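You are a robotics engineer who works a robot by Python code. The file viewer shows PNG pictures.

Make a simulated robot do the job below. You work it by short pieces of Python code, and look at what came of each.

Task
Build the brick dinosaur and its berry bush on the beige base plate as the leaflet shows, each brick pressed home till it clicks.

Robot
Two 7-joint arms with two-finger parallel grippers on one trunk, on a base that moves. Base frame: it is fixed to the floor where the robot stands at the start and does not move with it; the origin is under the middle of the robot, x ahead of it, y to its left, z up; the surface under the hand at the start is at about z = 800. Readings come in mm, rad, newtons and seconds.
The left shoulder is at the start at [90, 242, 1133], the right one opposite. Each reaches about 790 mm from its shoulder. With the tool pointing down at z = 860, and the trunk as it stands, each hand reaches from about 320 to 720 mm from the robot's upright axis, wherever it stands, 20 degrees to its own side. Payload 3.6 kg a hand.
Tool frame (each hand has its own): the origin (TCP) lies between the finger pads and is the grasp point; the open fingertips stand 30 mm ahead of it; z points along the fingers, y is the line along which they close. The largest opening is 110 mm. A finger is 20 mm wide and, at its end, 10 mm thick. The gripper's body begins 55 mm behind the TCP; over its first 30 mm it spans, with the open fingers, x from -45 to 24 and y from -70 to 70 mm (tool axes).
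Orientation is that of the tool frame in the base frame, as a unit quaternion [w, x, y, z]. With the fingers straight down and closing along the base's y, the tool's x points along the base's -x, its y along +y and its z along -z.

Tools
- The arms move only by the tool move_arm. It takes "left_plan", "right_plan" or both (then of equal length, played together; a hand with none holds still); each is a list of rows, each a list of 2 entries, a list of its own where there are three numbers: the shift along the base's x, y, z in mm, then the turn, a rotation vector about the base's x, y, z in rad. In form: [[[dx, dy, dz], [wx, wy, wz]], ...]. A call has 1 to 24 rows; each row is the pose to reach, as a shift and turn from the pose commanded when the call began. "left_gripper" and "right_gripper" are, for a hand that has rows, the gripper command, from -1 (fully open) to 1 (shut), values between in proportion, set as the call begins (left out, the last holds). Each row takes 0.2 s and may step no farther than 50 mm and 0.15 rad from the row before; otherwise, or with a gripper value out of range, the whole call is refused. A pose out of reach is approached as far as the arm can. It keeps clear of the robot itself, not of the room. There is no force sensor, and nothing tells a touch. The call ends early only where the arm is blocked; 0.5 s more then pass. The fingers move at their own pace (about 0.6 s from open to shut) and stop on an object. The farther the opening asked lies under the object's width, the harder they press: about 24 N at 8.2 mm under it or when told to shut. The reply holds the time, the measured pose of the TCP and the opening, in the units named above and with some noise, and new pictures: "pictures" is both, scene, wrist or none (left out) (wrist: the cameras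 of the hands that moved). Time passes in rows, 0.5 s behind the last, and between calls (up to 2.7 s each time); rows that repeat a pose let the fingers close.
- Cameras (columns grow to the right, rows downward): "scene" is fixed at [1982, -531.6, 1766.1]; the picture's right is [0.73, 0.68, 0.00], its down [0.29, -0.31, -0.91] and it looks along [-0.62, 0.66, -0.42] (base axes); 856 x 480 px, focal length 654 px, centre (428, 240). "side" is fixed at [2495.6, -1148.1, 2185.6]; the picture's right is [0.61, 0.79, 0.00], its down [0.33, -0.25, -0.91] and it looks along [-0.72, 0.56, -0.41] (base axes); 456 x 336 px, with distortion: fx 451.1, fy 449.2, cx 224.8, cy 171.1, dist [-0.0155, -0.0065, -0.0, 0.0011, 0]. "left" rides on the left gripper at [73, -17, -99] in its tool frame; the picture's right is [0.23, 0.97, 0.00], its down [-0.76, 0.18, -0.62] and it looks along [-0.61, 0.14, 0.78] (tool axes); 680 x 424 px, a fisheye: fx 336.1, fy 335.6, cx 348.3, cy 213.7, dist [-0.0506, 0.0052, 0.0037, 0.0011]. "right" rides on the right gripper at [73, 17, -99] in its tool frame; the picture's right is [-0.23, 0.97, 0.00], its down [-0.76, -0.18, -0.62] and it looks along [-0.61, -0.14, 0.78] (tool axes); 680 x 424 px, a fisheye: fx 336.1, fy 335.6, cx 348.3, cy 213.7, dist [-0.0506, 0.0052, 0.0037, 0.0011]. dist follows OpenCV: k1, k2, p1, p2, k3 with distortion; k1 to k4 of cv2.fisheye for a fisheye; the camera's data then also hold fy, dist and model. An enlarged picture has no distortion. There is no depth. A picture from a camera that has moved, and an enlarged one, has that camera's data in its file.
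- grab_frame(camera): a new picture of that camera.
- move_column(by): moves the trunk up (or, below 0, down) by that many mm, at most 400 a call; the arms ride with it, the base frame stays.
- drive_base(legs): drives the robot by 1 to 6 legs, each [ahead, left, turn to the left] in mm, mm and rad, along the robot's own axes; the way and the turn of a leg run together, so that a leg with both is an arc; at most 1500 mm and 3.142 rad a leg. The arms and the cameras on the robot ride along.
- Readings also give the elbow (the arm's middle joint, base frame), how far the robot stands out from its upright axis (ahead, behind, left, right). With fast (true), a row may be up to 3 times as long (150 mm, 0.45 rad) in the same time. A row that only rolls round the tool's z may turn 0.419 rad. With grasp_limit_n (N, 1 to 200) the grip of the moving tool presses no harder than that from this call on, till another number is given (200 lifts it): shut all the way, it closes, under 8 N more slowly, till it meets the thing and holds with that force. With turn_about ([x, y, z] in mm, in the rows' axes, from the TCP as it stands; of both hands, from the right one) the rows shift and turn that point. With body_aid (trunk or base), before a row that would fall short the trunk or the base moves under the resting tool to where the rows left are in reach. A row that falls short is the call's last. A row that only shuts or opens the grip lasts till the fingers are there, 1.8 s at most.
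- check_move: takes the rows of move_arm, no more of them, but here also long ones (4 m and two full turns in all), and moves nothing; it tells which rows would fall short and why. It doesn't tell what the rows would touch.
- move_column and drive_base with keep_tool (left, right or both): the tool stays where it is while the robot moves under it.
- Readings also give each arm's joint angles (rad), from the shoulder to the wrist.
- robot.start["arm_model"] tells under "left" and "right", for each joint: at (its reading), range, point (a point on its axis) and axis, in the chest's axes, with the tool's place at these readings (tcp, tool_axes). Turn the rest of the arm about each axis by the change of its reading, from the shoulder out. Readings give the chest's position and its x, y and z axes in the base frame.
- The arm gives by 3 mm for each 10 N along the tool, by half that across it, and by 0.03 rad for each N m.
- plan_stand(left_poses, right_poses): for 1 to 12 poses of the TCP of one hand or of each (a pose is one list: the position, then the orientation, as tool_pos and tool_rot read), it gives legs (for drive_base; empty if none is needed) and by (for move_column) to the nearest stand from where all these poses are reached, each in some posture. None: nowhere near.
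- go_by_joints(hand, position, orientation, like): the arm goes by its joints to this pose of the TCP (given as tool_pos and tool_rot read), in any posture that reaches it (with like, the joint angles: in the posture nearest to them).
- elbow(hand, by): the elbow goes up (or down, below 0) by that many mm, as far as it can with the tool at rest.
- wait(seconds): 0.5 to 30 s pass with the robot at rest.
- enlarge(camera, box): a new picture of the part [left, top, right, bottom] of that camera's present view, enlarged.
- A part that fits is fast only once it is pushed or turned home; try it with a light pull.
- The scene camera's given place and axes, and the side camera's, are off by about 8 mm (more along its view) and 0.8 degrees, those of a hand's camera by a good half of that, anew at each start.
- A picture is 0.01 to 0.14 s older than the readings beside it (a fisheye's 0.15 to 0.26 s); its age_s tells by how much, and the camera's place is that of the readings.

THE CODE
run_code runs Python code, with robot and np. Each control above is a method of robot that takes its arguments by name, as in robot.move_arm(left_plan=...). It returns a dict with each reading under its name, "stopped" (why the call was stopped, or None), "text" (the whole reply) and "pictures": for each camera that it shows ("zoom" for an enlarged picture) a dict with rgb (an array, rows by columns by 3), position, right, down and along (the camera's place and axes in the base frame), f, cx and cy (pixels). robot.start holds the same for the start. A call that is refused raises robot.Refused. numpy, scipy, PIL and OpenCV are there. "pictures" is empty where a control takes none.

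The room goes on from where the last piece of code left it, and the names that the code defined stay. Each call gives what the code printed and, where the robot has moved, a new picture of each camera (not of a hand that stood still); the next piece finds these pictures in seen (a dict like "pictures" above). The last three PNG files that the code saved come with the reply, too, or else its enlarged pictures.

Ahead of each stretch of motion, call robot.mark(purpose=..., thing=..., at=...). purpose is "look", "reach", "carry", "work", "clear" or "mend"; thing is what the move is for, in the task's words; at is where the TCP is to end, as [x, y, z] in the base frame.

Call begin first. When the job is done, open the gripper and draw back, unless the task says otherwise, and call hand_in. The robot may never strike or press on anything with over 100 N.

Request:
begin()

```text
The code runs in /workdir/runs/start0.
clock: 0.0
left_tool_pos: [294.9, 377.7, 1092.1]
left_tool_rot: [-0.001, 0.001, 1.0, 0.0]
left_width: 109.8
left_joint angles: [0.62, 2.388, -0.248, 2.349, 2.749, -1.511, 0.819]
left_elbow: [27.6, 461.9, 1344.4]
right_tool_pos: [405.6, 70.8, 1130.7]
right_tool_rot: [-0.001, 0.0, 1.0, 0.0]
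right_width: 109.9
right_joint angles: [2.332, 0.005, -1.604, 1.489, -1.634, 1.937, -2.292]
right_elbow: [353.8, -213.0, 1300.1]
trunk travel left (down, up): [-250.0, 513.0]
robot x, y, heading: [-1.6, -1.1, 0.004]
stands out: [465.0, 270.0, 537.0, 296.0]
chest position: [71.7, 0.4, 1136.7]
chest axes: [[0.9805, 0.0, -0.1964], [0.0, 1.0, -0.0002], [0.1964, 0.0002, 0.9805]]
at 0 s; pictures: scene, right, left, side
```

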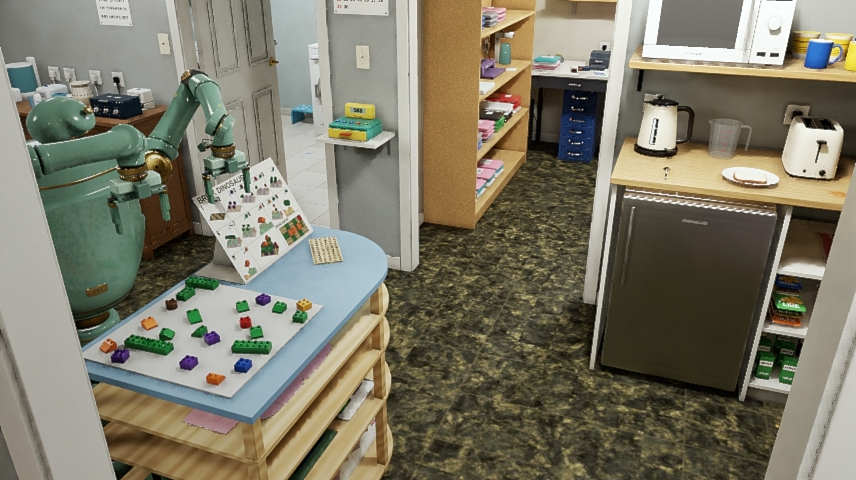

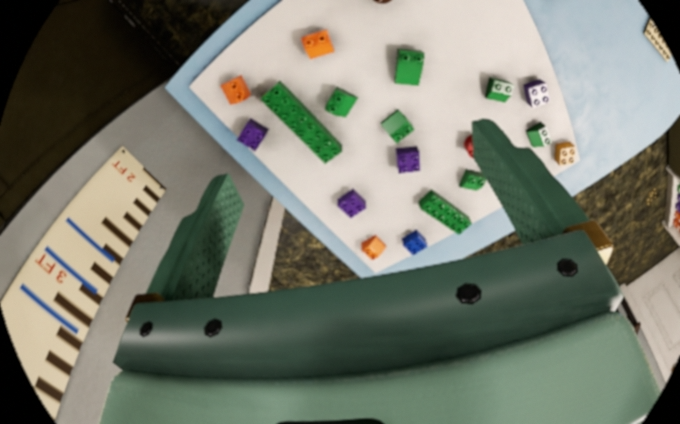

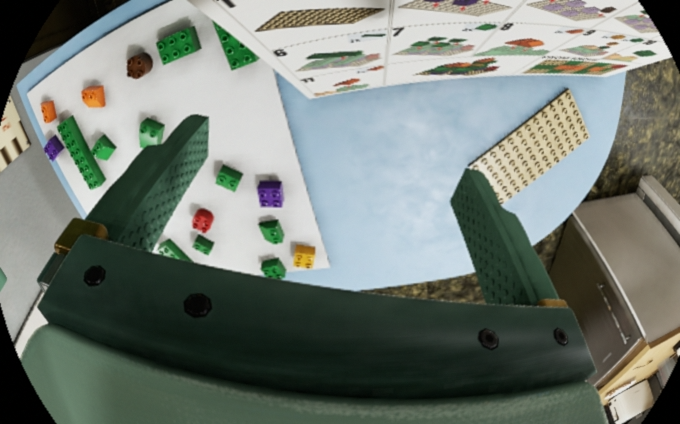

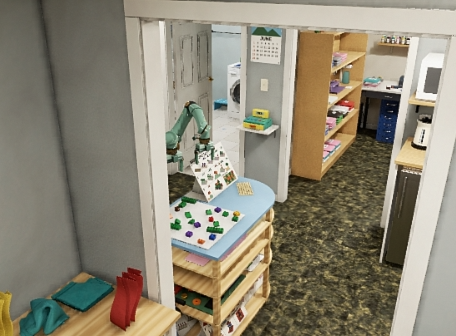

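```python
import numpy as np, cv2
from PIL import Image
print(robot.start.keys())
print(robot.start['text'])
for k,v in robot.start['pictures'].items():
    print(k,{a:b for a,b in v.items() if a!='rgb'})
r=robot.enlarge(camera='scene',box=[185,150,325,290])
print({a:b for a,b in r['pictures']['zoom'].items() if a!='rgb'}, r['pictures']['zoom']['rgb'].shape)
print(r['text'])
```

```text
dict_keys(['stopped', 'text', 'clock', 'left_tool_pos', 'left_tool_rot', 'left_width', 'left_joint angles', 'left_elbow', 'right_tool_pos', 'right_tool_rot', 'right_width', 'right_joint angles', 'right_elbow', 'trunk travel left (down, up)', 'robot x, y, heading', 'stands out', 'chest position', 'chest axes', 'pictures', 'arm_model'])
clock: 0.0
left_tool_pos: [294.9, 377.7, 1092.1]
left_tool_rot: [-0.001, 0.001, 1.0, 0.0]
left_width: 109.8
left_joint angles: [0.62, 2.388, -0.248, 2.349, 2.749, -1.511, 0.819]
left_elbow: [27.6, 461.9, 1344.4]
right_tool_pos: [405.6, 70.8, 1130.7]
right_tool_rot: [-0.001, 0.0, 1.0, 0.0]
right_width: 109.9
right_joint angles: [2.332, 0.005, -1.604, 1.489, -1.634, 1.937, -2.292]
right_elbow: [353.8, -213.0, 1300.1]
trunk travel left (down, up): [-250.0, 513.0]
robot x, y, heading: [-1.6, -1.1, 0.004]
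stands out: [465.0, 270.0, 537.0, 296.0]
chest position: [71.7, 0.4, 1136.7]
chest axes: [[0.9805, 0.0, -0.1964], [0.0, 1.0, -0.0002], [0.1964, 0.0002, 0.9805]]
scene {'position': array([1982. , -531.6, 1766.1]), 'right': array([0.7315, 0.6819, 0.    ]), 'down': array([ 0.2876, -0.3085, -0.9067]), 'along': array([-0.6183,  0.6632, -0.4218]), 'f': 654.4, 'cx': 428.0, 'cy': 240.0, 'age_s': 0.055}
right {'position': array([ 333.1,   85.5, 1228.8]), 'right': array([ 2.290e-01,  9.734e-01, -3.000e-04]), 'down': array([ 0.7617, -0.179 ,  0.6227]), 'along': array([ 0.6062, -0.1428, -0.7825]), 'f': 336.1, 'cx': 348.3, 'cy': 213.7, 'fy': 335.6, 'dist': array([-0.0506,  0.0052,  0.0037,  0.0011]), 'model': 'fisheye', 'age_s': 0.236}
left {'position': array([ 222.8,  361.2, 1190.3]), 'right': array([-2.260e-01,  9.741e-01,  3.000e-04]), 'down': array([0.7609, 0.1763, 0.6245]), 'along': array([ 0.6083,  0.1414, -0.7811]), 'f': 336.1, 'cx': 348.3, 'cy': 213.7, 'fy': 335.6, 'dist': array([-0.0506,  0.0052,  0.0037,  0.0011]), 'model': 'fisheye', 'age_s': 0.2}
side {'position': array([ 2495.6, -1148.1,  2185.6]), 'right': array([0.6098, 0.7925, 0.    ]), 'down': array([ 0.3272, -0.2518, -0.9108]), 'along': array([-0.7218,  0.5554, -0.4128]), 'f': 451.1, 'cx': 224.8, 'cy': 171.1, 'fy': 449.2, 'dist': array([-0.0155, -0.0065, -0.    ,  0.0011,  0.    ]), 'model': 'radial', 'age_s': 0.044}
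{'position': array([1982. , -531.6, 1766.1]), 'right': array([0.7315, 0.6819, 0.    ]), 'down': array([ 0.2876, -0.3085, -0.9067]), 'along': array([-0.6183,  0.6632, -0.4218]), 'f': 2243.5, 'cx': 1021.1, 'cy': 308.6, 'age_s': 0.055} (480, 856, 3)
3.43 times; it has an f, cx and cy of its own
at 0 s; pictures: 002_zoom.png
```

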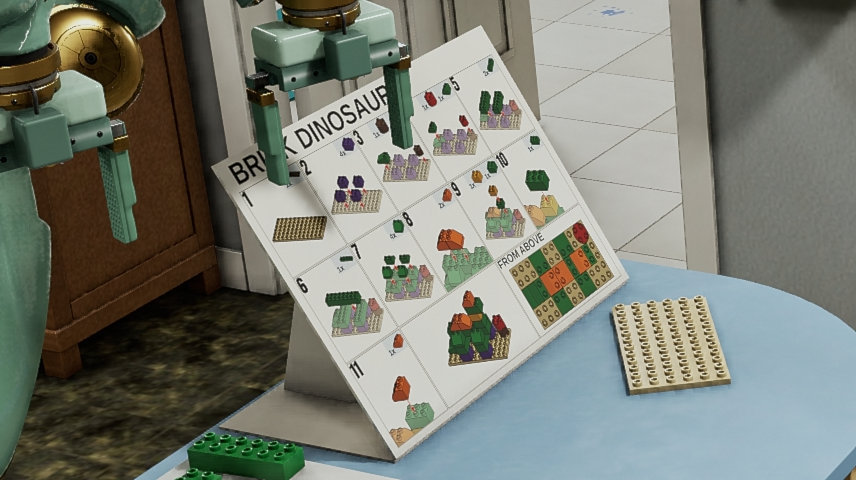

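```python
Z={}
def zoom(cam,box,name=None):
    r=robot.enlarge(camera=cam,box=list(box))
    p=r['pictures']['zoom']
    if name: Z[name]=p
    print(r['text'].split('\n')[0], p['rgb'].shape)
    return p
p1=zoom('scene',[185,155,327,235],'l1')
p2=zoom('scene',[185,210,327,290],'l2')
```

```text
6.00 times; it has an f, cx and cy of its own (480, 856, 3)
6.00 times; it has an f, cx and cy of its own (480, 856, 3)
at 0 s; pictures: 003_zoom.png, 004_zoom.png
```

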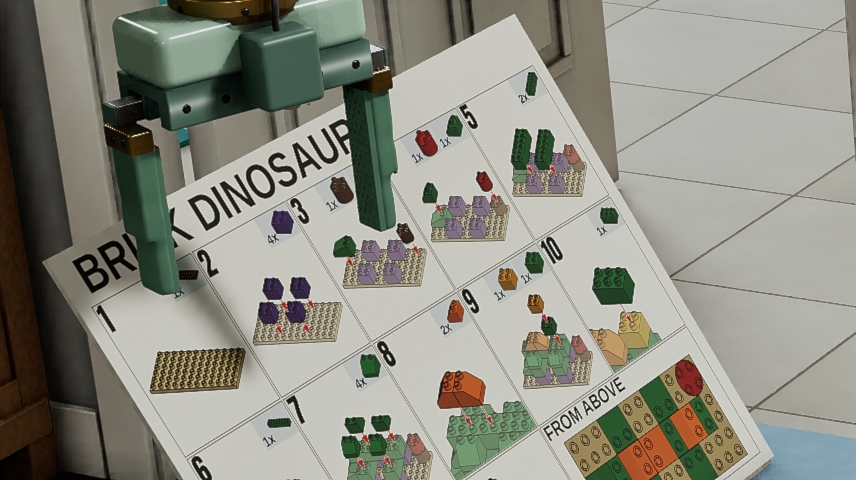

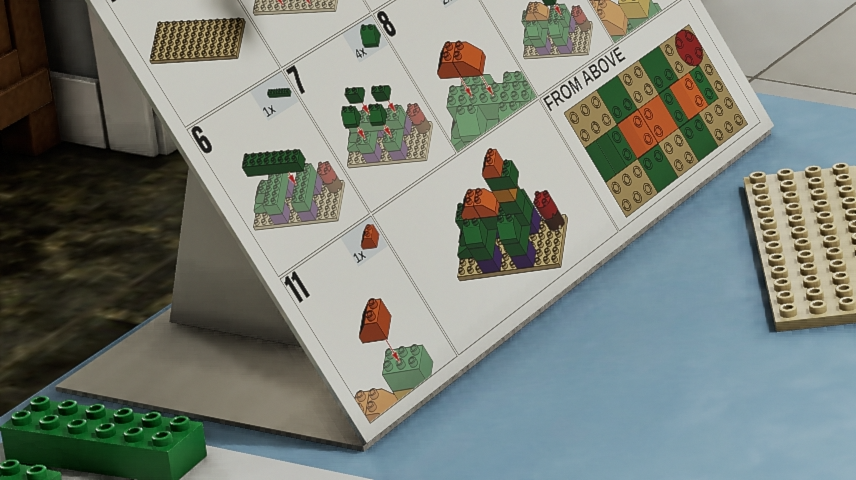

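```python
def K_of(p): return np.array([[p['f'],0,p['cx']],[0,p.get('fy',p['f']),p['cy']],[0,0,1.]])
def Rof(p): return np.array([p['right'],p['down'],p['along']],float)
def ray(p,u,v):
    if p.get('model')=='fisheye':
        xy=cv2.fisheye.undistortPoints(np.array([[[u,v]]],float),K_of(p),np.array(p['dist'],float))[0,0]
    elif p.get('model')=='radial':
        xy=cv2.undistortPoints(np.array([[[u,v]]],float),K_of(p),np.array(p['dist'],float))[0,0]
    else:
        xy=[(u-p['cx'])/p['f'],(v-p['cy'])/p.get('fy',p['f'])]
    d=Rof(p).T@np.array([xy[0],xy[1],1.]); return d/np.linalg.norm(d)
def onz(p,u,v,z):
    d=ray(p,u,v); o=np.array(p['position'],float); return o+d*(z-o[2])/d[2]
def proj(p,P):
    P=np.atleast_2d(np.array(P,float)); c=(P-np.array(p['position']))@Rof(p).T
    if p.get('model')=='fisheye':
        r=np.hypot(c[:,0],c[:,1]); th=np.arctan2(r,c[:,2]); k=p['dist']
        td=th*(1+k[0]*th**2+k[1]*th**4+k[2]*th**6+k[3]*th**8)
        s=td/np.maximum(r,1e-9)
        return np.c_[p['f']*c[:,0]*s+p['cx'],p['fy']*c[:,1]*s+p['cy']]
    if p.get('model')=='radial':
        return cv2.projectPoints(c,np.zeros(3),np.zeros(3),K_of(p),np.array(p['dist'],float))[0][:,0]
    return np.c_[p['f']*c[:,0]/c[:,2]+p['cx'],p.get('fy',p['f'])*c[:,1]/c[:,2]+p['cy']]
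def save(a,name): Image.fromarray(np.ascontiguousarray(a).astype(np.uint8)).save(name)
# leaflet corners in zoom 002
p0=r['pictures']['zoom']
cor=np.array([[212,166],[481,26],[627,280],[396,461]],float)
corn=np.array([[(u-p0['cx'])/p0['f'],(v-p0['cy'])/p0['f']] for u,v in cor])
W,H=2100,1500
Hn=cv2.getPerspectiveTransform(np.float32([[0,0],[W,0],[W,H],[0,H]]),np.float32(corn))
def rect(p,Hn=Hn,W=W,H=H):
    M=K_of(p)@Hn
    return cv2.warpPerspective(p['rgb'],M,(W,H),flags=cv2.INTER_CUBIC|cv2.WARP_INVERSE_MAP)
a=rect(p1); b=rect(p2)
m=(a.sum(2)>0); m=cv2.erode(m.astype(np.uint8),np.ones((15,15)))>0
c=np.where(m[...,None],a,b)
save(c,'leaf.png')
```

```text
at 0 s; pictures: none, as the robot has not moved
```

View /workdir/runs/start0/leaf.png

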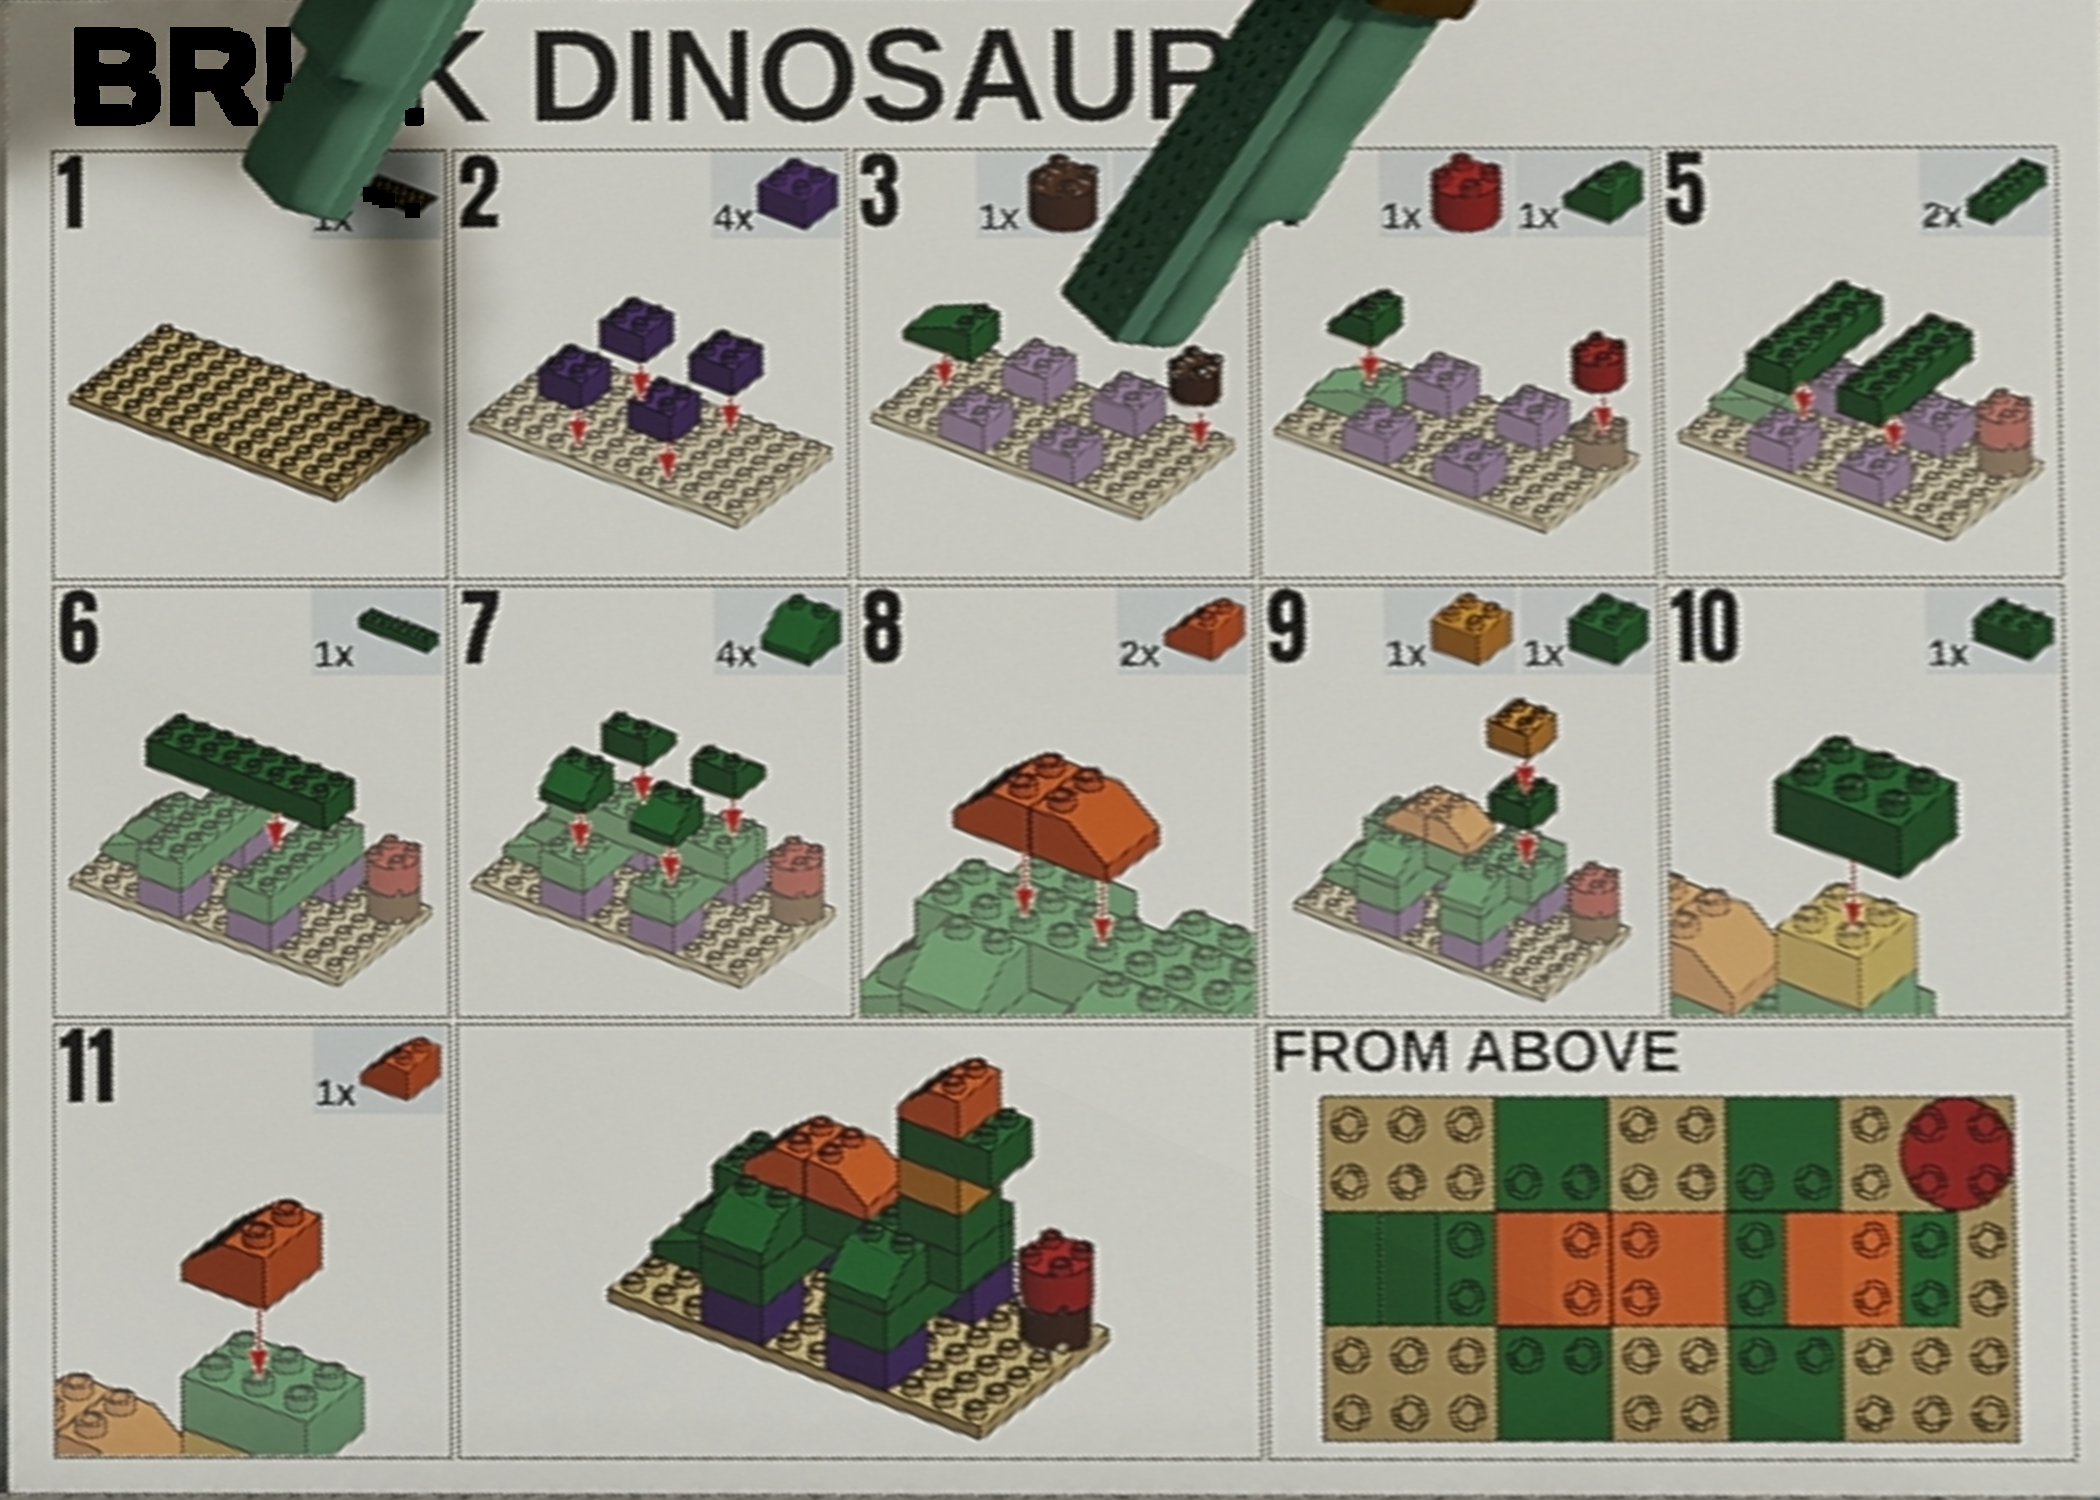

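```python
def avg_rect(boxes,Hn,W,H):
    acc=np.zeros((H,W,3)); w=np.zeros((H,W,1))
    for b in boxes:
        p=robot.enlarge(camera='scene',box=list(b))['pictures']['zoom']
        M=K_of(p)@Hn
        a=cv2.warpPerspective(p['rgb'].astype(np.float32),M,(W,H),flags=cv2.INTER_CUBIC|cv2.WARP_INVERSE_MAP)
        m=cv2.warpPerspective(np.ones(p['rgb'].shape[:2],np.float32),M,(W,H),flags=cv2.INTER_LINEAR|cv2.WARP_INVERSE_MAP)
        m=cv2.erode((m>0.999).astype(np.uint8),np.ones((15,15)))[...,None]
        acc+=a*m; w+=m
    return np.clip(acc/np.maximum(w,1),0,255)
S=np.diag([0.5,0.5,1])
boxes=[[185+dx,y+dy,327+dx,y+80+dy] for y in (155,185,210) for dx,dy in ((0,0),(1.08,0.58),(-2.42,1.25))]
try:
    LF=avg_rect(boxes,Hn@S,4200,3000)
except Exception as e:
    print(e)
save(LF[280:1180,880:2540],'a.png'); save(LF[280:1180,2500:4160],'b.png'); save(LF[1160:2060,80:1740],'c.png')
```

```text
at 0 s; pictures: a.png, b.png, c.png
```

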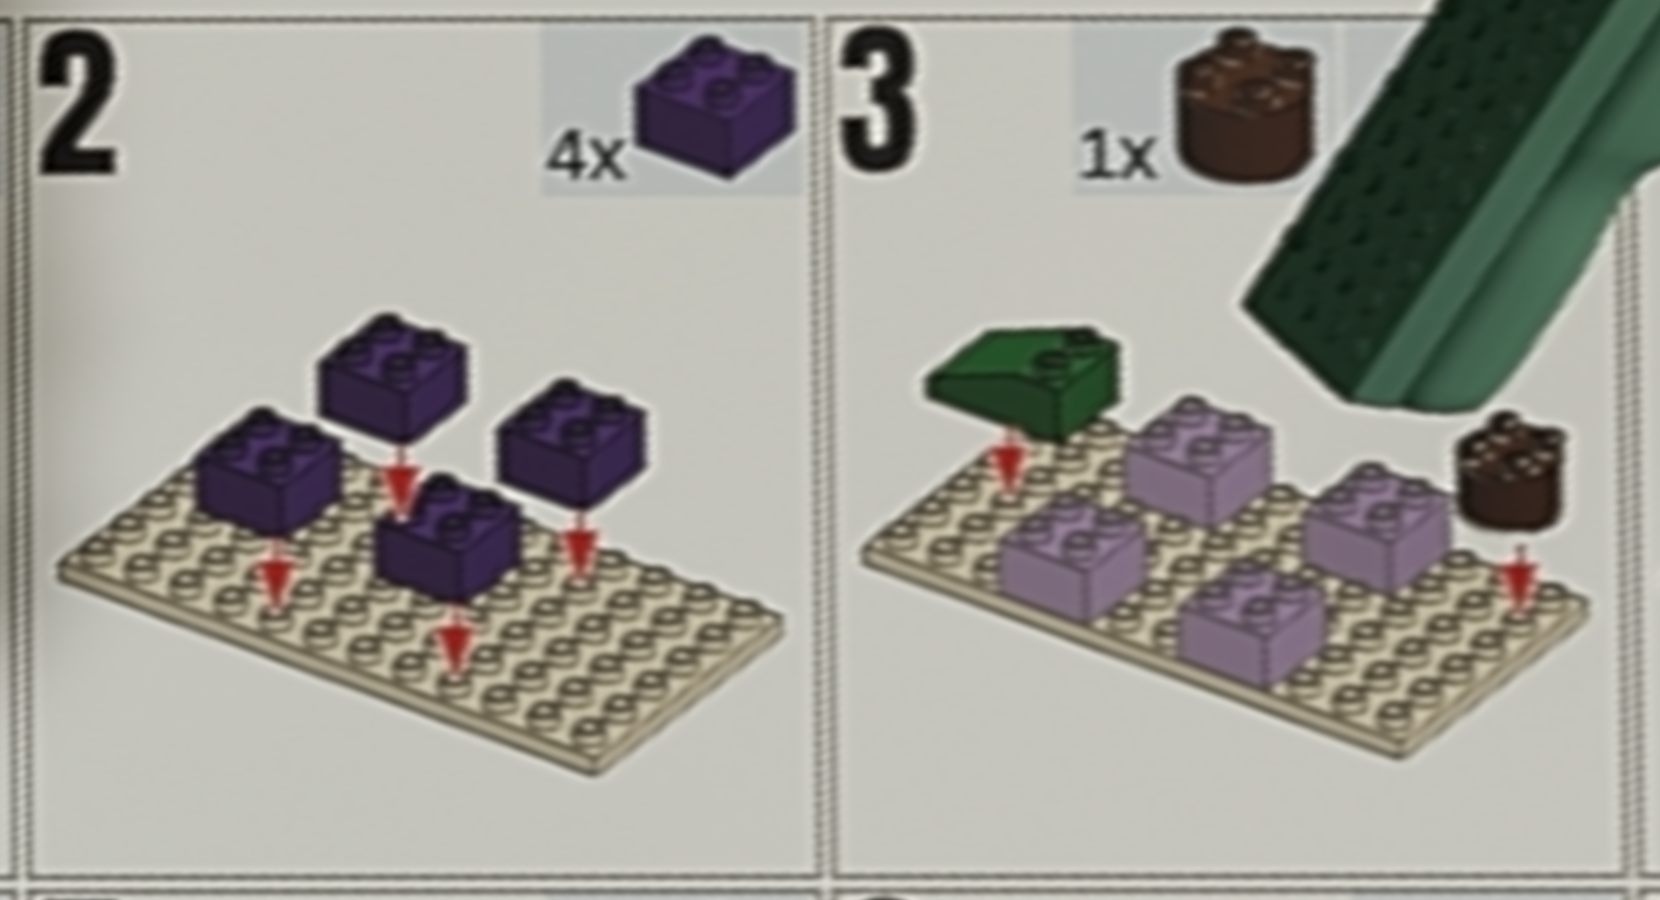

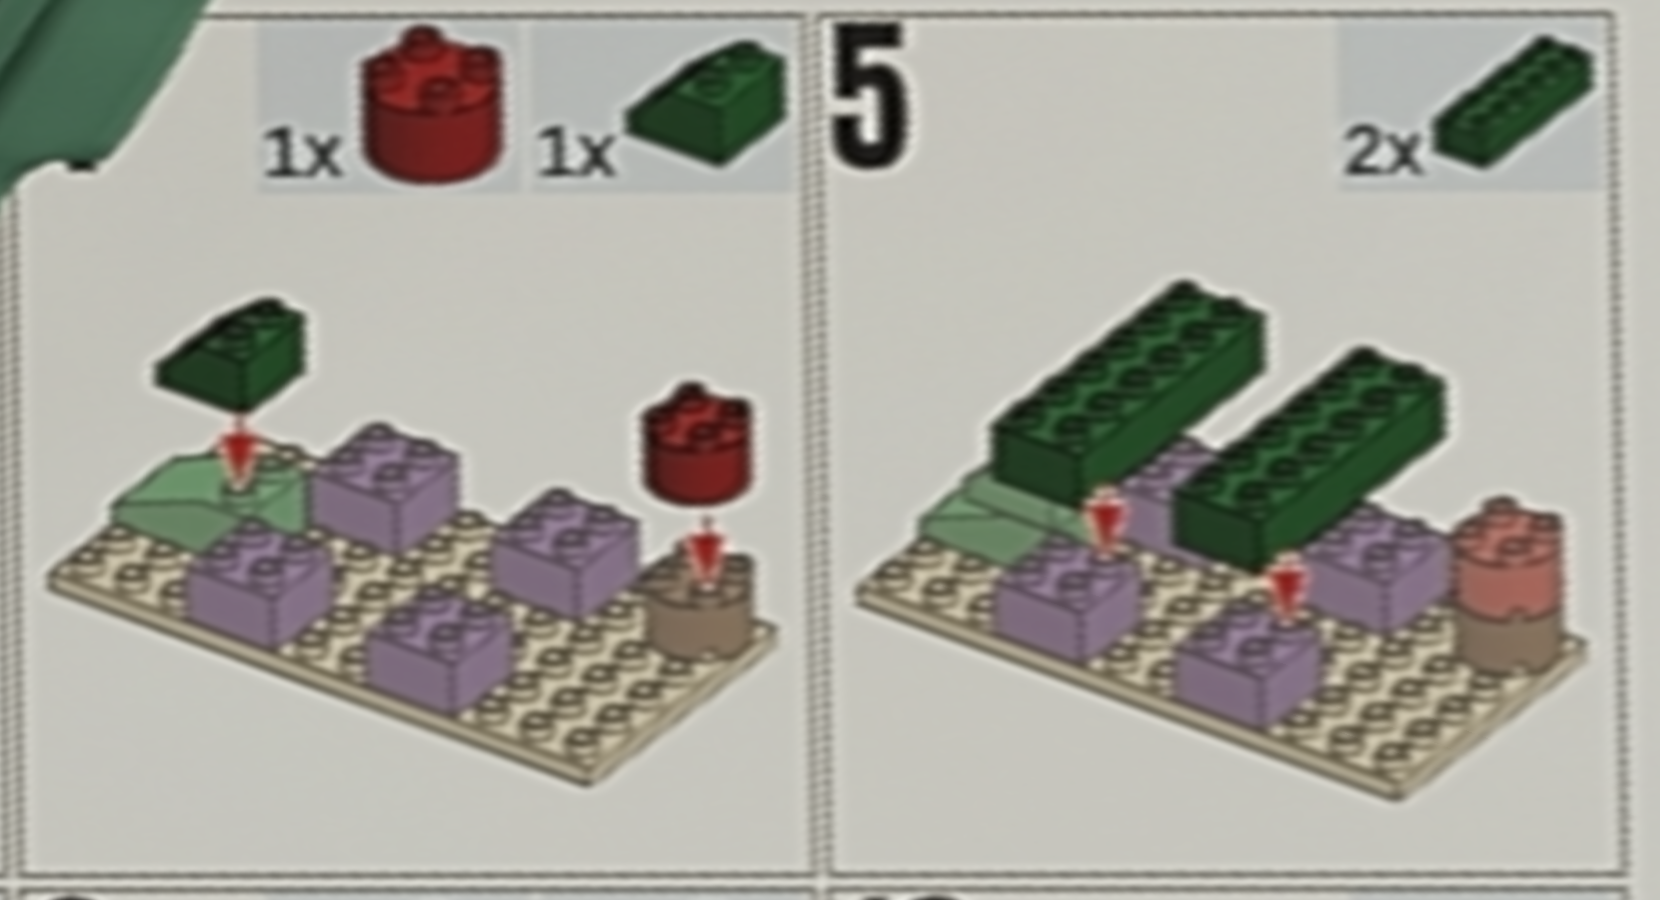

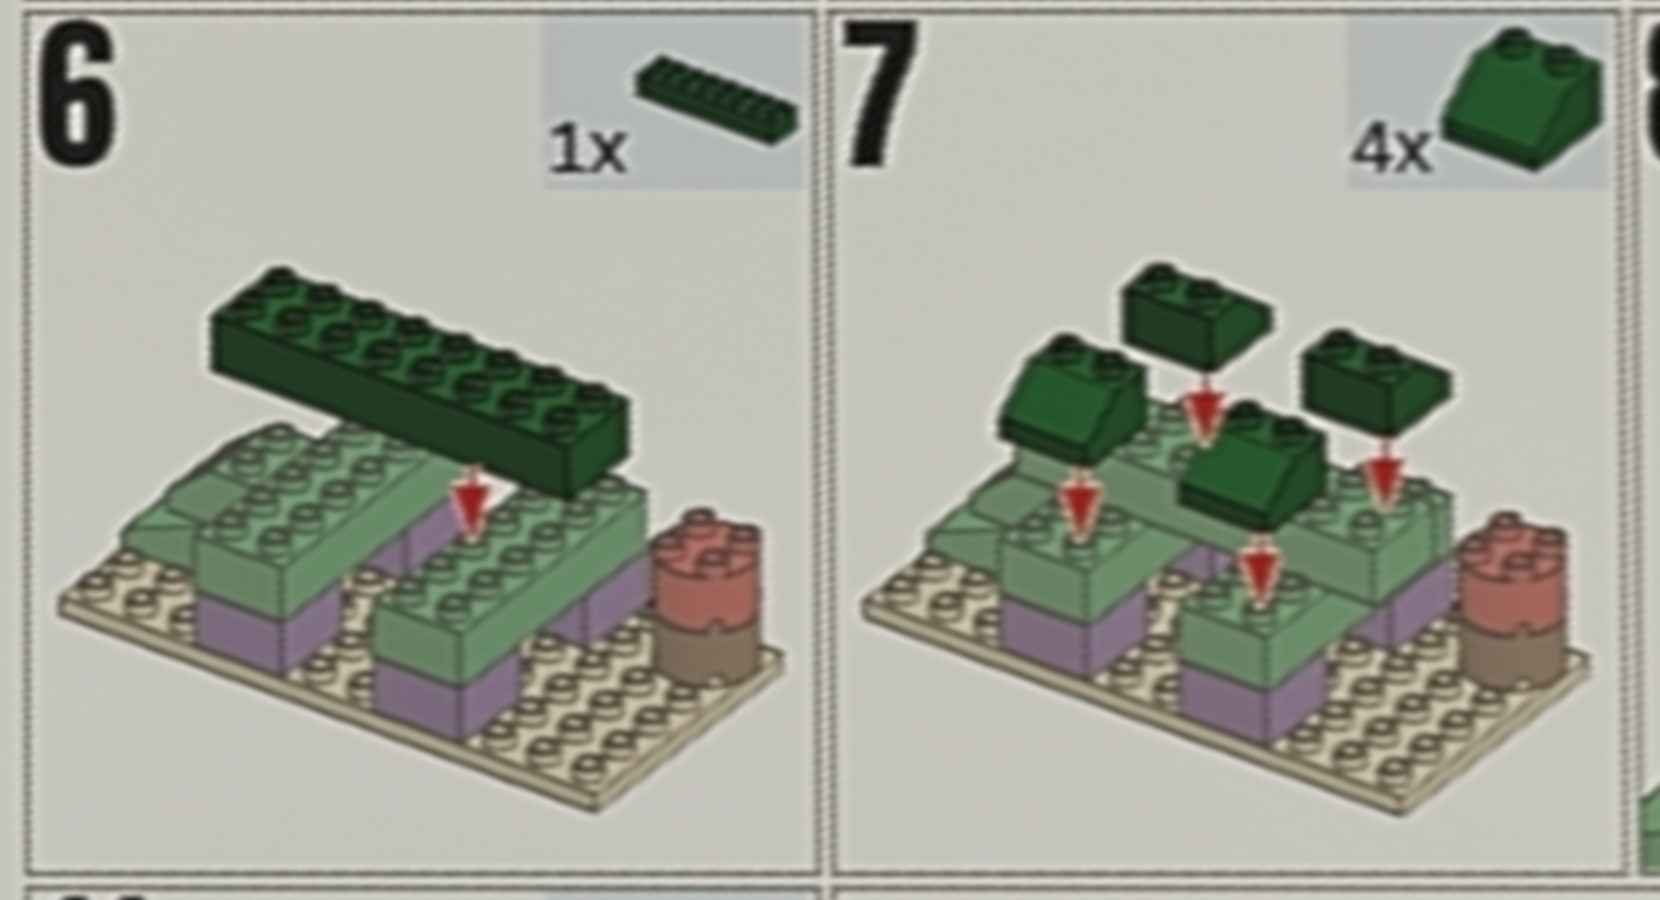

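```python
save(LF[1160:2060,1700:3360],'a.png'); save(np.hstack([LF[1160:2060,3320:4160],LF[2030:2930,80:920]]),'b.png'); save(LF[2030:2930,1100:4160],'c.png')
```

```text
at 0 s; pictures: a.png, b.png
```

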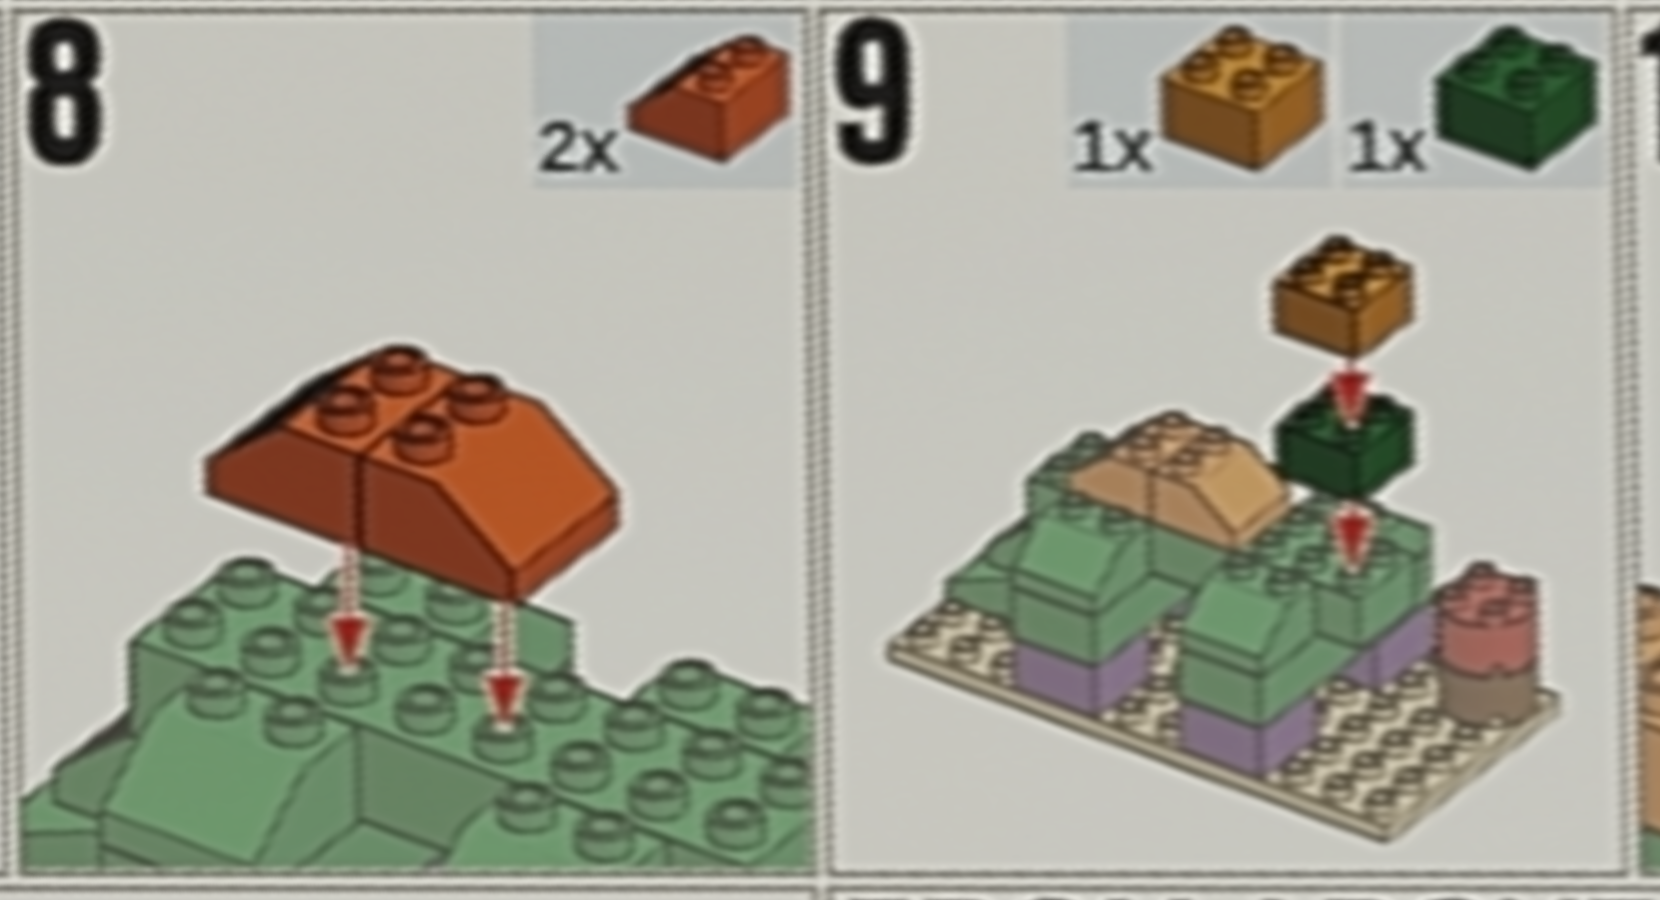

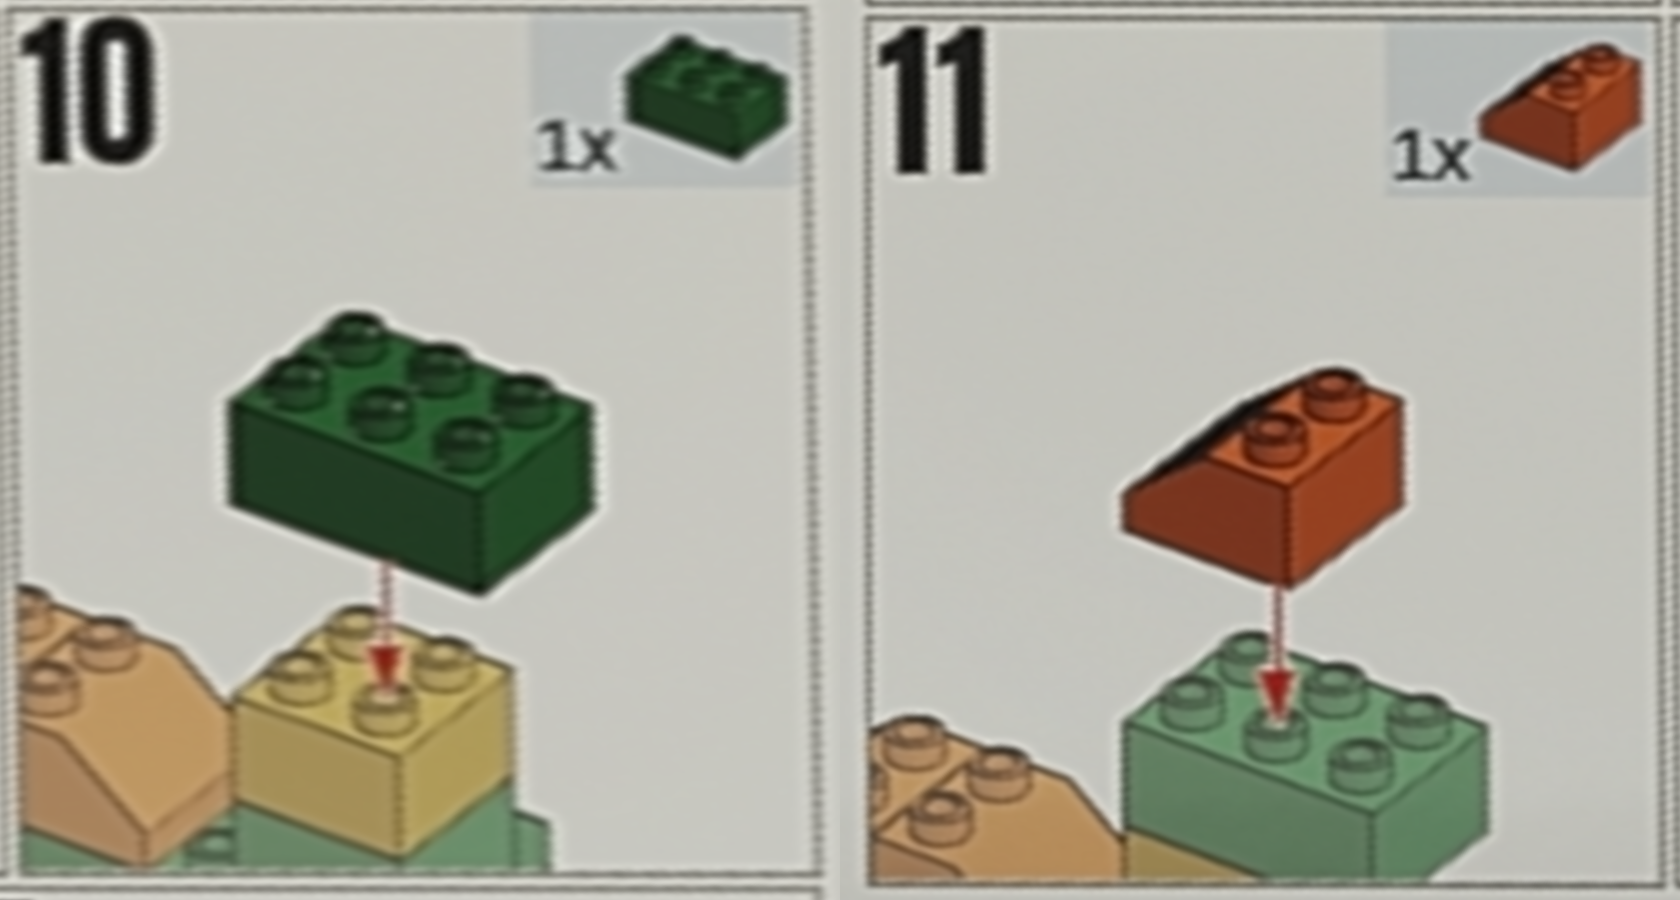

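```python
m1=zoom('scene',[75,290,217,370],'m1'); m2=zoom('scene',[190,270,332,350],'m2'); m3=zoom('scene',[150,315,292,395],'m3')
```

```text
6.00 times; it has an f, cx and cy of its own (480, 856, 3)
6.00 times; it has an f, cx and cy of its own (480, 856, 3)
6.00 times; it has an f, cx and cy of its own (480, 856, 3)
at 0 s; pictures: 014_zoom.png, 015_zoom.png, 016_zoom.png
```

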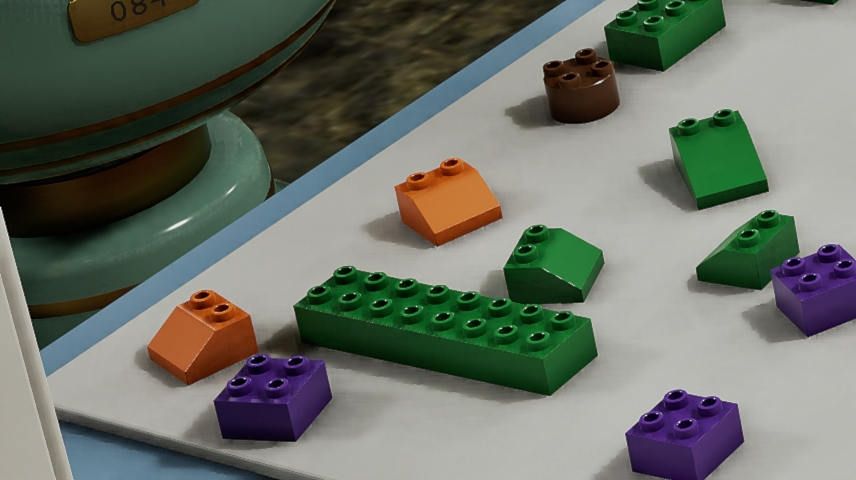

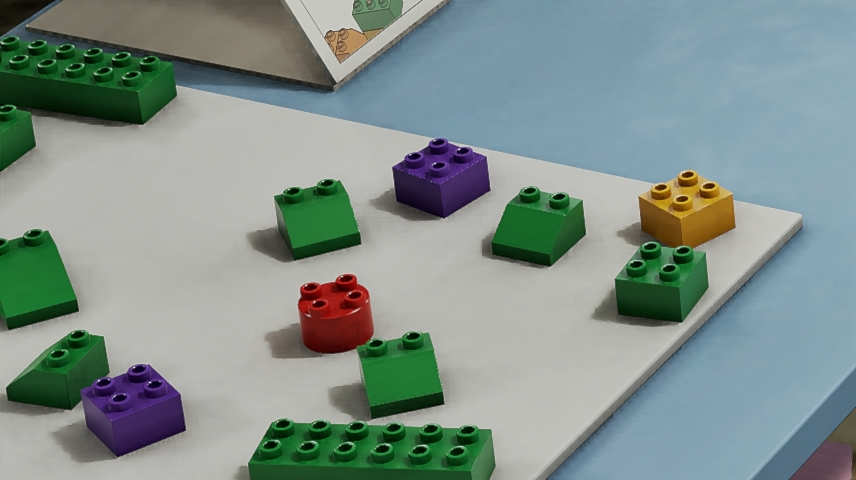

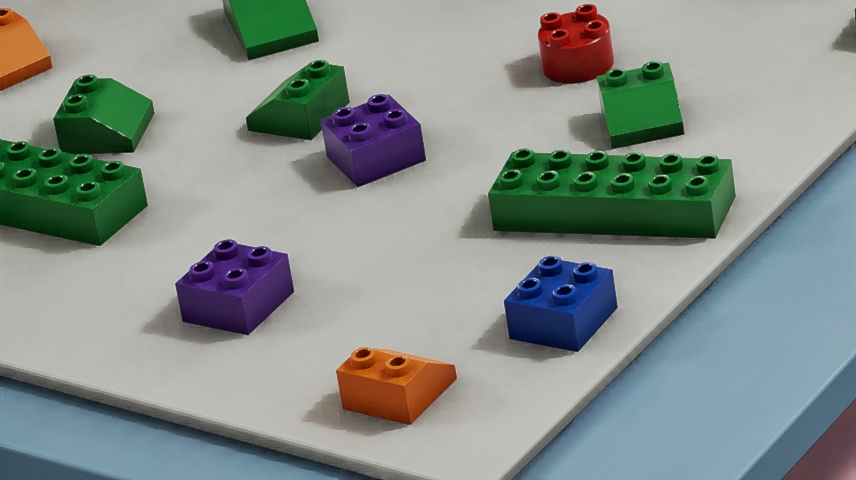

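View /workdir/runs/start0/c.png

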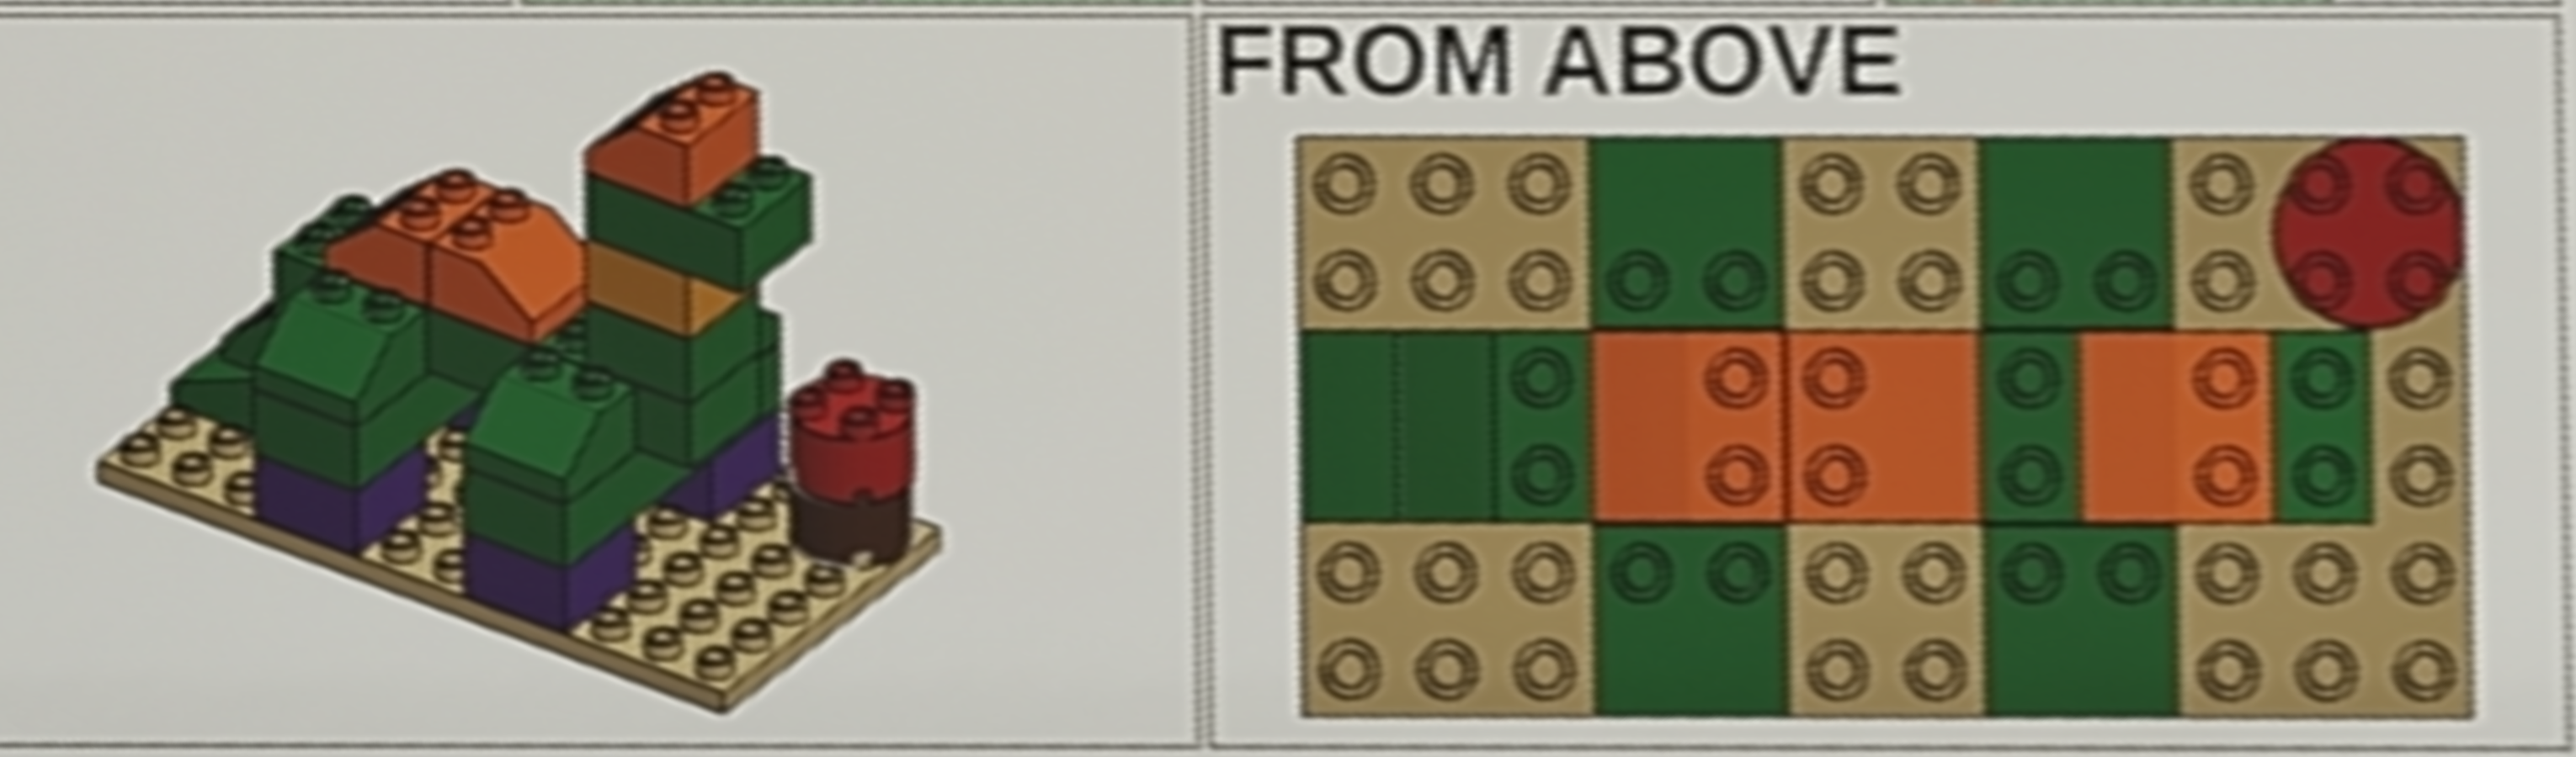

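```python
pl=zoom('scene',[270,215,412,295],'pl')
m4=zoom('scene',[130,260,272,340],'m4')
import json
print(robot.start['arm_model'])
```

```text
6.00 times; it has an f, cx and cy of its own (480, 856, 3)
6.00 times; it has an f, cx and cy of its own (480, 856, 3)
{'left': {'at': [0.61889, 2.38691, -0.24871, 2.34852, 2.74942, -1.51233, 0.81821], 'range': [[-1.15192, 2.96706], [-0.40143, 2.56563], [-2.56563, 2.56563], [0.03491, 2.51327], [-2.86234, 2.86234], [-2.86234, 2.86234], [-3.00197, 3.00197]], 'point': [[19.4, 173.5, 0.2], [19.4, 241.5, 0.2], [-20.2, 305.6, 55.8], [-86.7, 460.4, 197.8], [8.3, 445.8, 208.4], [190.2, 376.7, 186.2], [201.1, 376.7, 132.3]], 'axis': [[0.0, -1.0, -0.0002], [0.8142, -0.0001, 0.5805], [0.423, -0.6849, -0.5933], [0.185, 0.7063, -0.6834], [-0.9288, 0.3528, 0.1132], [-0.7188, -0.5918, 0.3647], [-0.1975, -0.0011, 0.9803]], 'slides': [False, False, False, False, False, False, False], 'tcp': [227.7, 376.9, -0.1], 'tool_axes': [[-0.9803, 0.001, -0.1975], [0.0008, 1.0, 0.0013], [0.1975, 0.0011, -0.9803]]}, 'right': {'at': [2.33263, 0.00524, -1.60431, 1.48807, -1.63398, 1.93697, -2.29092], 'range': [[-1.15192, 2.96706], [-0.40143, 2.56563], [-2.56563, 2.56563], [0.03491, 2.51327], [-2.86234, 2.86234], [-2.86234, 2.86234], [-3.00197, 3.00197]], 'point': [[19.4, -173.9, 0.2], [19.4, -241.9, 0.1], [87.1, -242.4, 64.8], [245.9, -214.5, 215.0], [274.8, -125.3, 238.5], [291.8, 69.7, 245.7], [302.5, 69.7, 191.8]], 'axis': [[0.0, -1.0, -0.0002], [0.6906, 0.0002, -0.7233], [0.7233, -0.0054, 0.6906], [-0.6901, 0.0333, 0.723], [0.0866, 0.9956, 0.0368], [-0.5399, 0.5722, -0.6173], [0.1958, 0.0009, -0.9806]], 'slides': [False, False, False, False, False, False, False], 'tcp': [329.0, 69.9, 59.4], 'tool_axes': [[-0.9806, 0.0009, -0.1958], [0.0007, 1.0, 0.0011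], [0.1958, 0.0009, -0.9806]]}}
at 0 s; pictures: 017_zoom.png, 018_zoom.png
```

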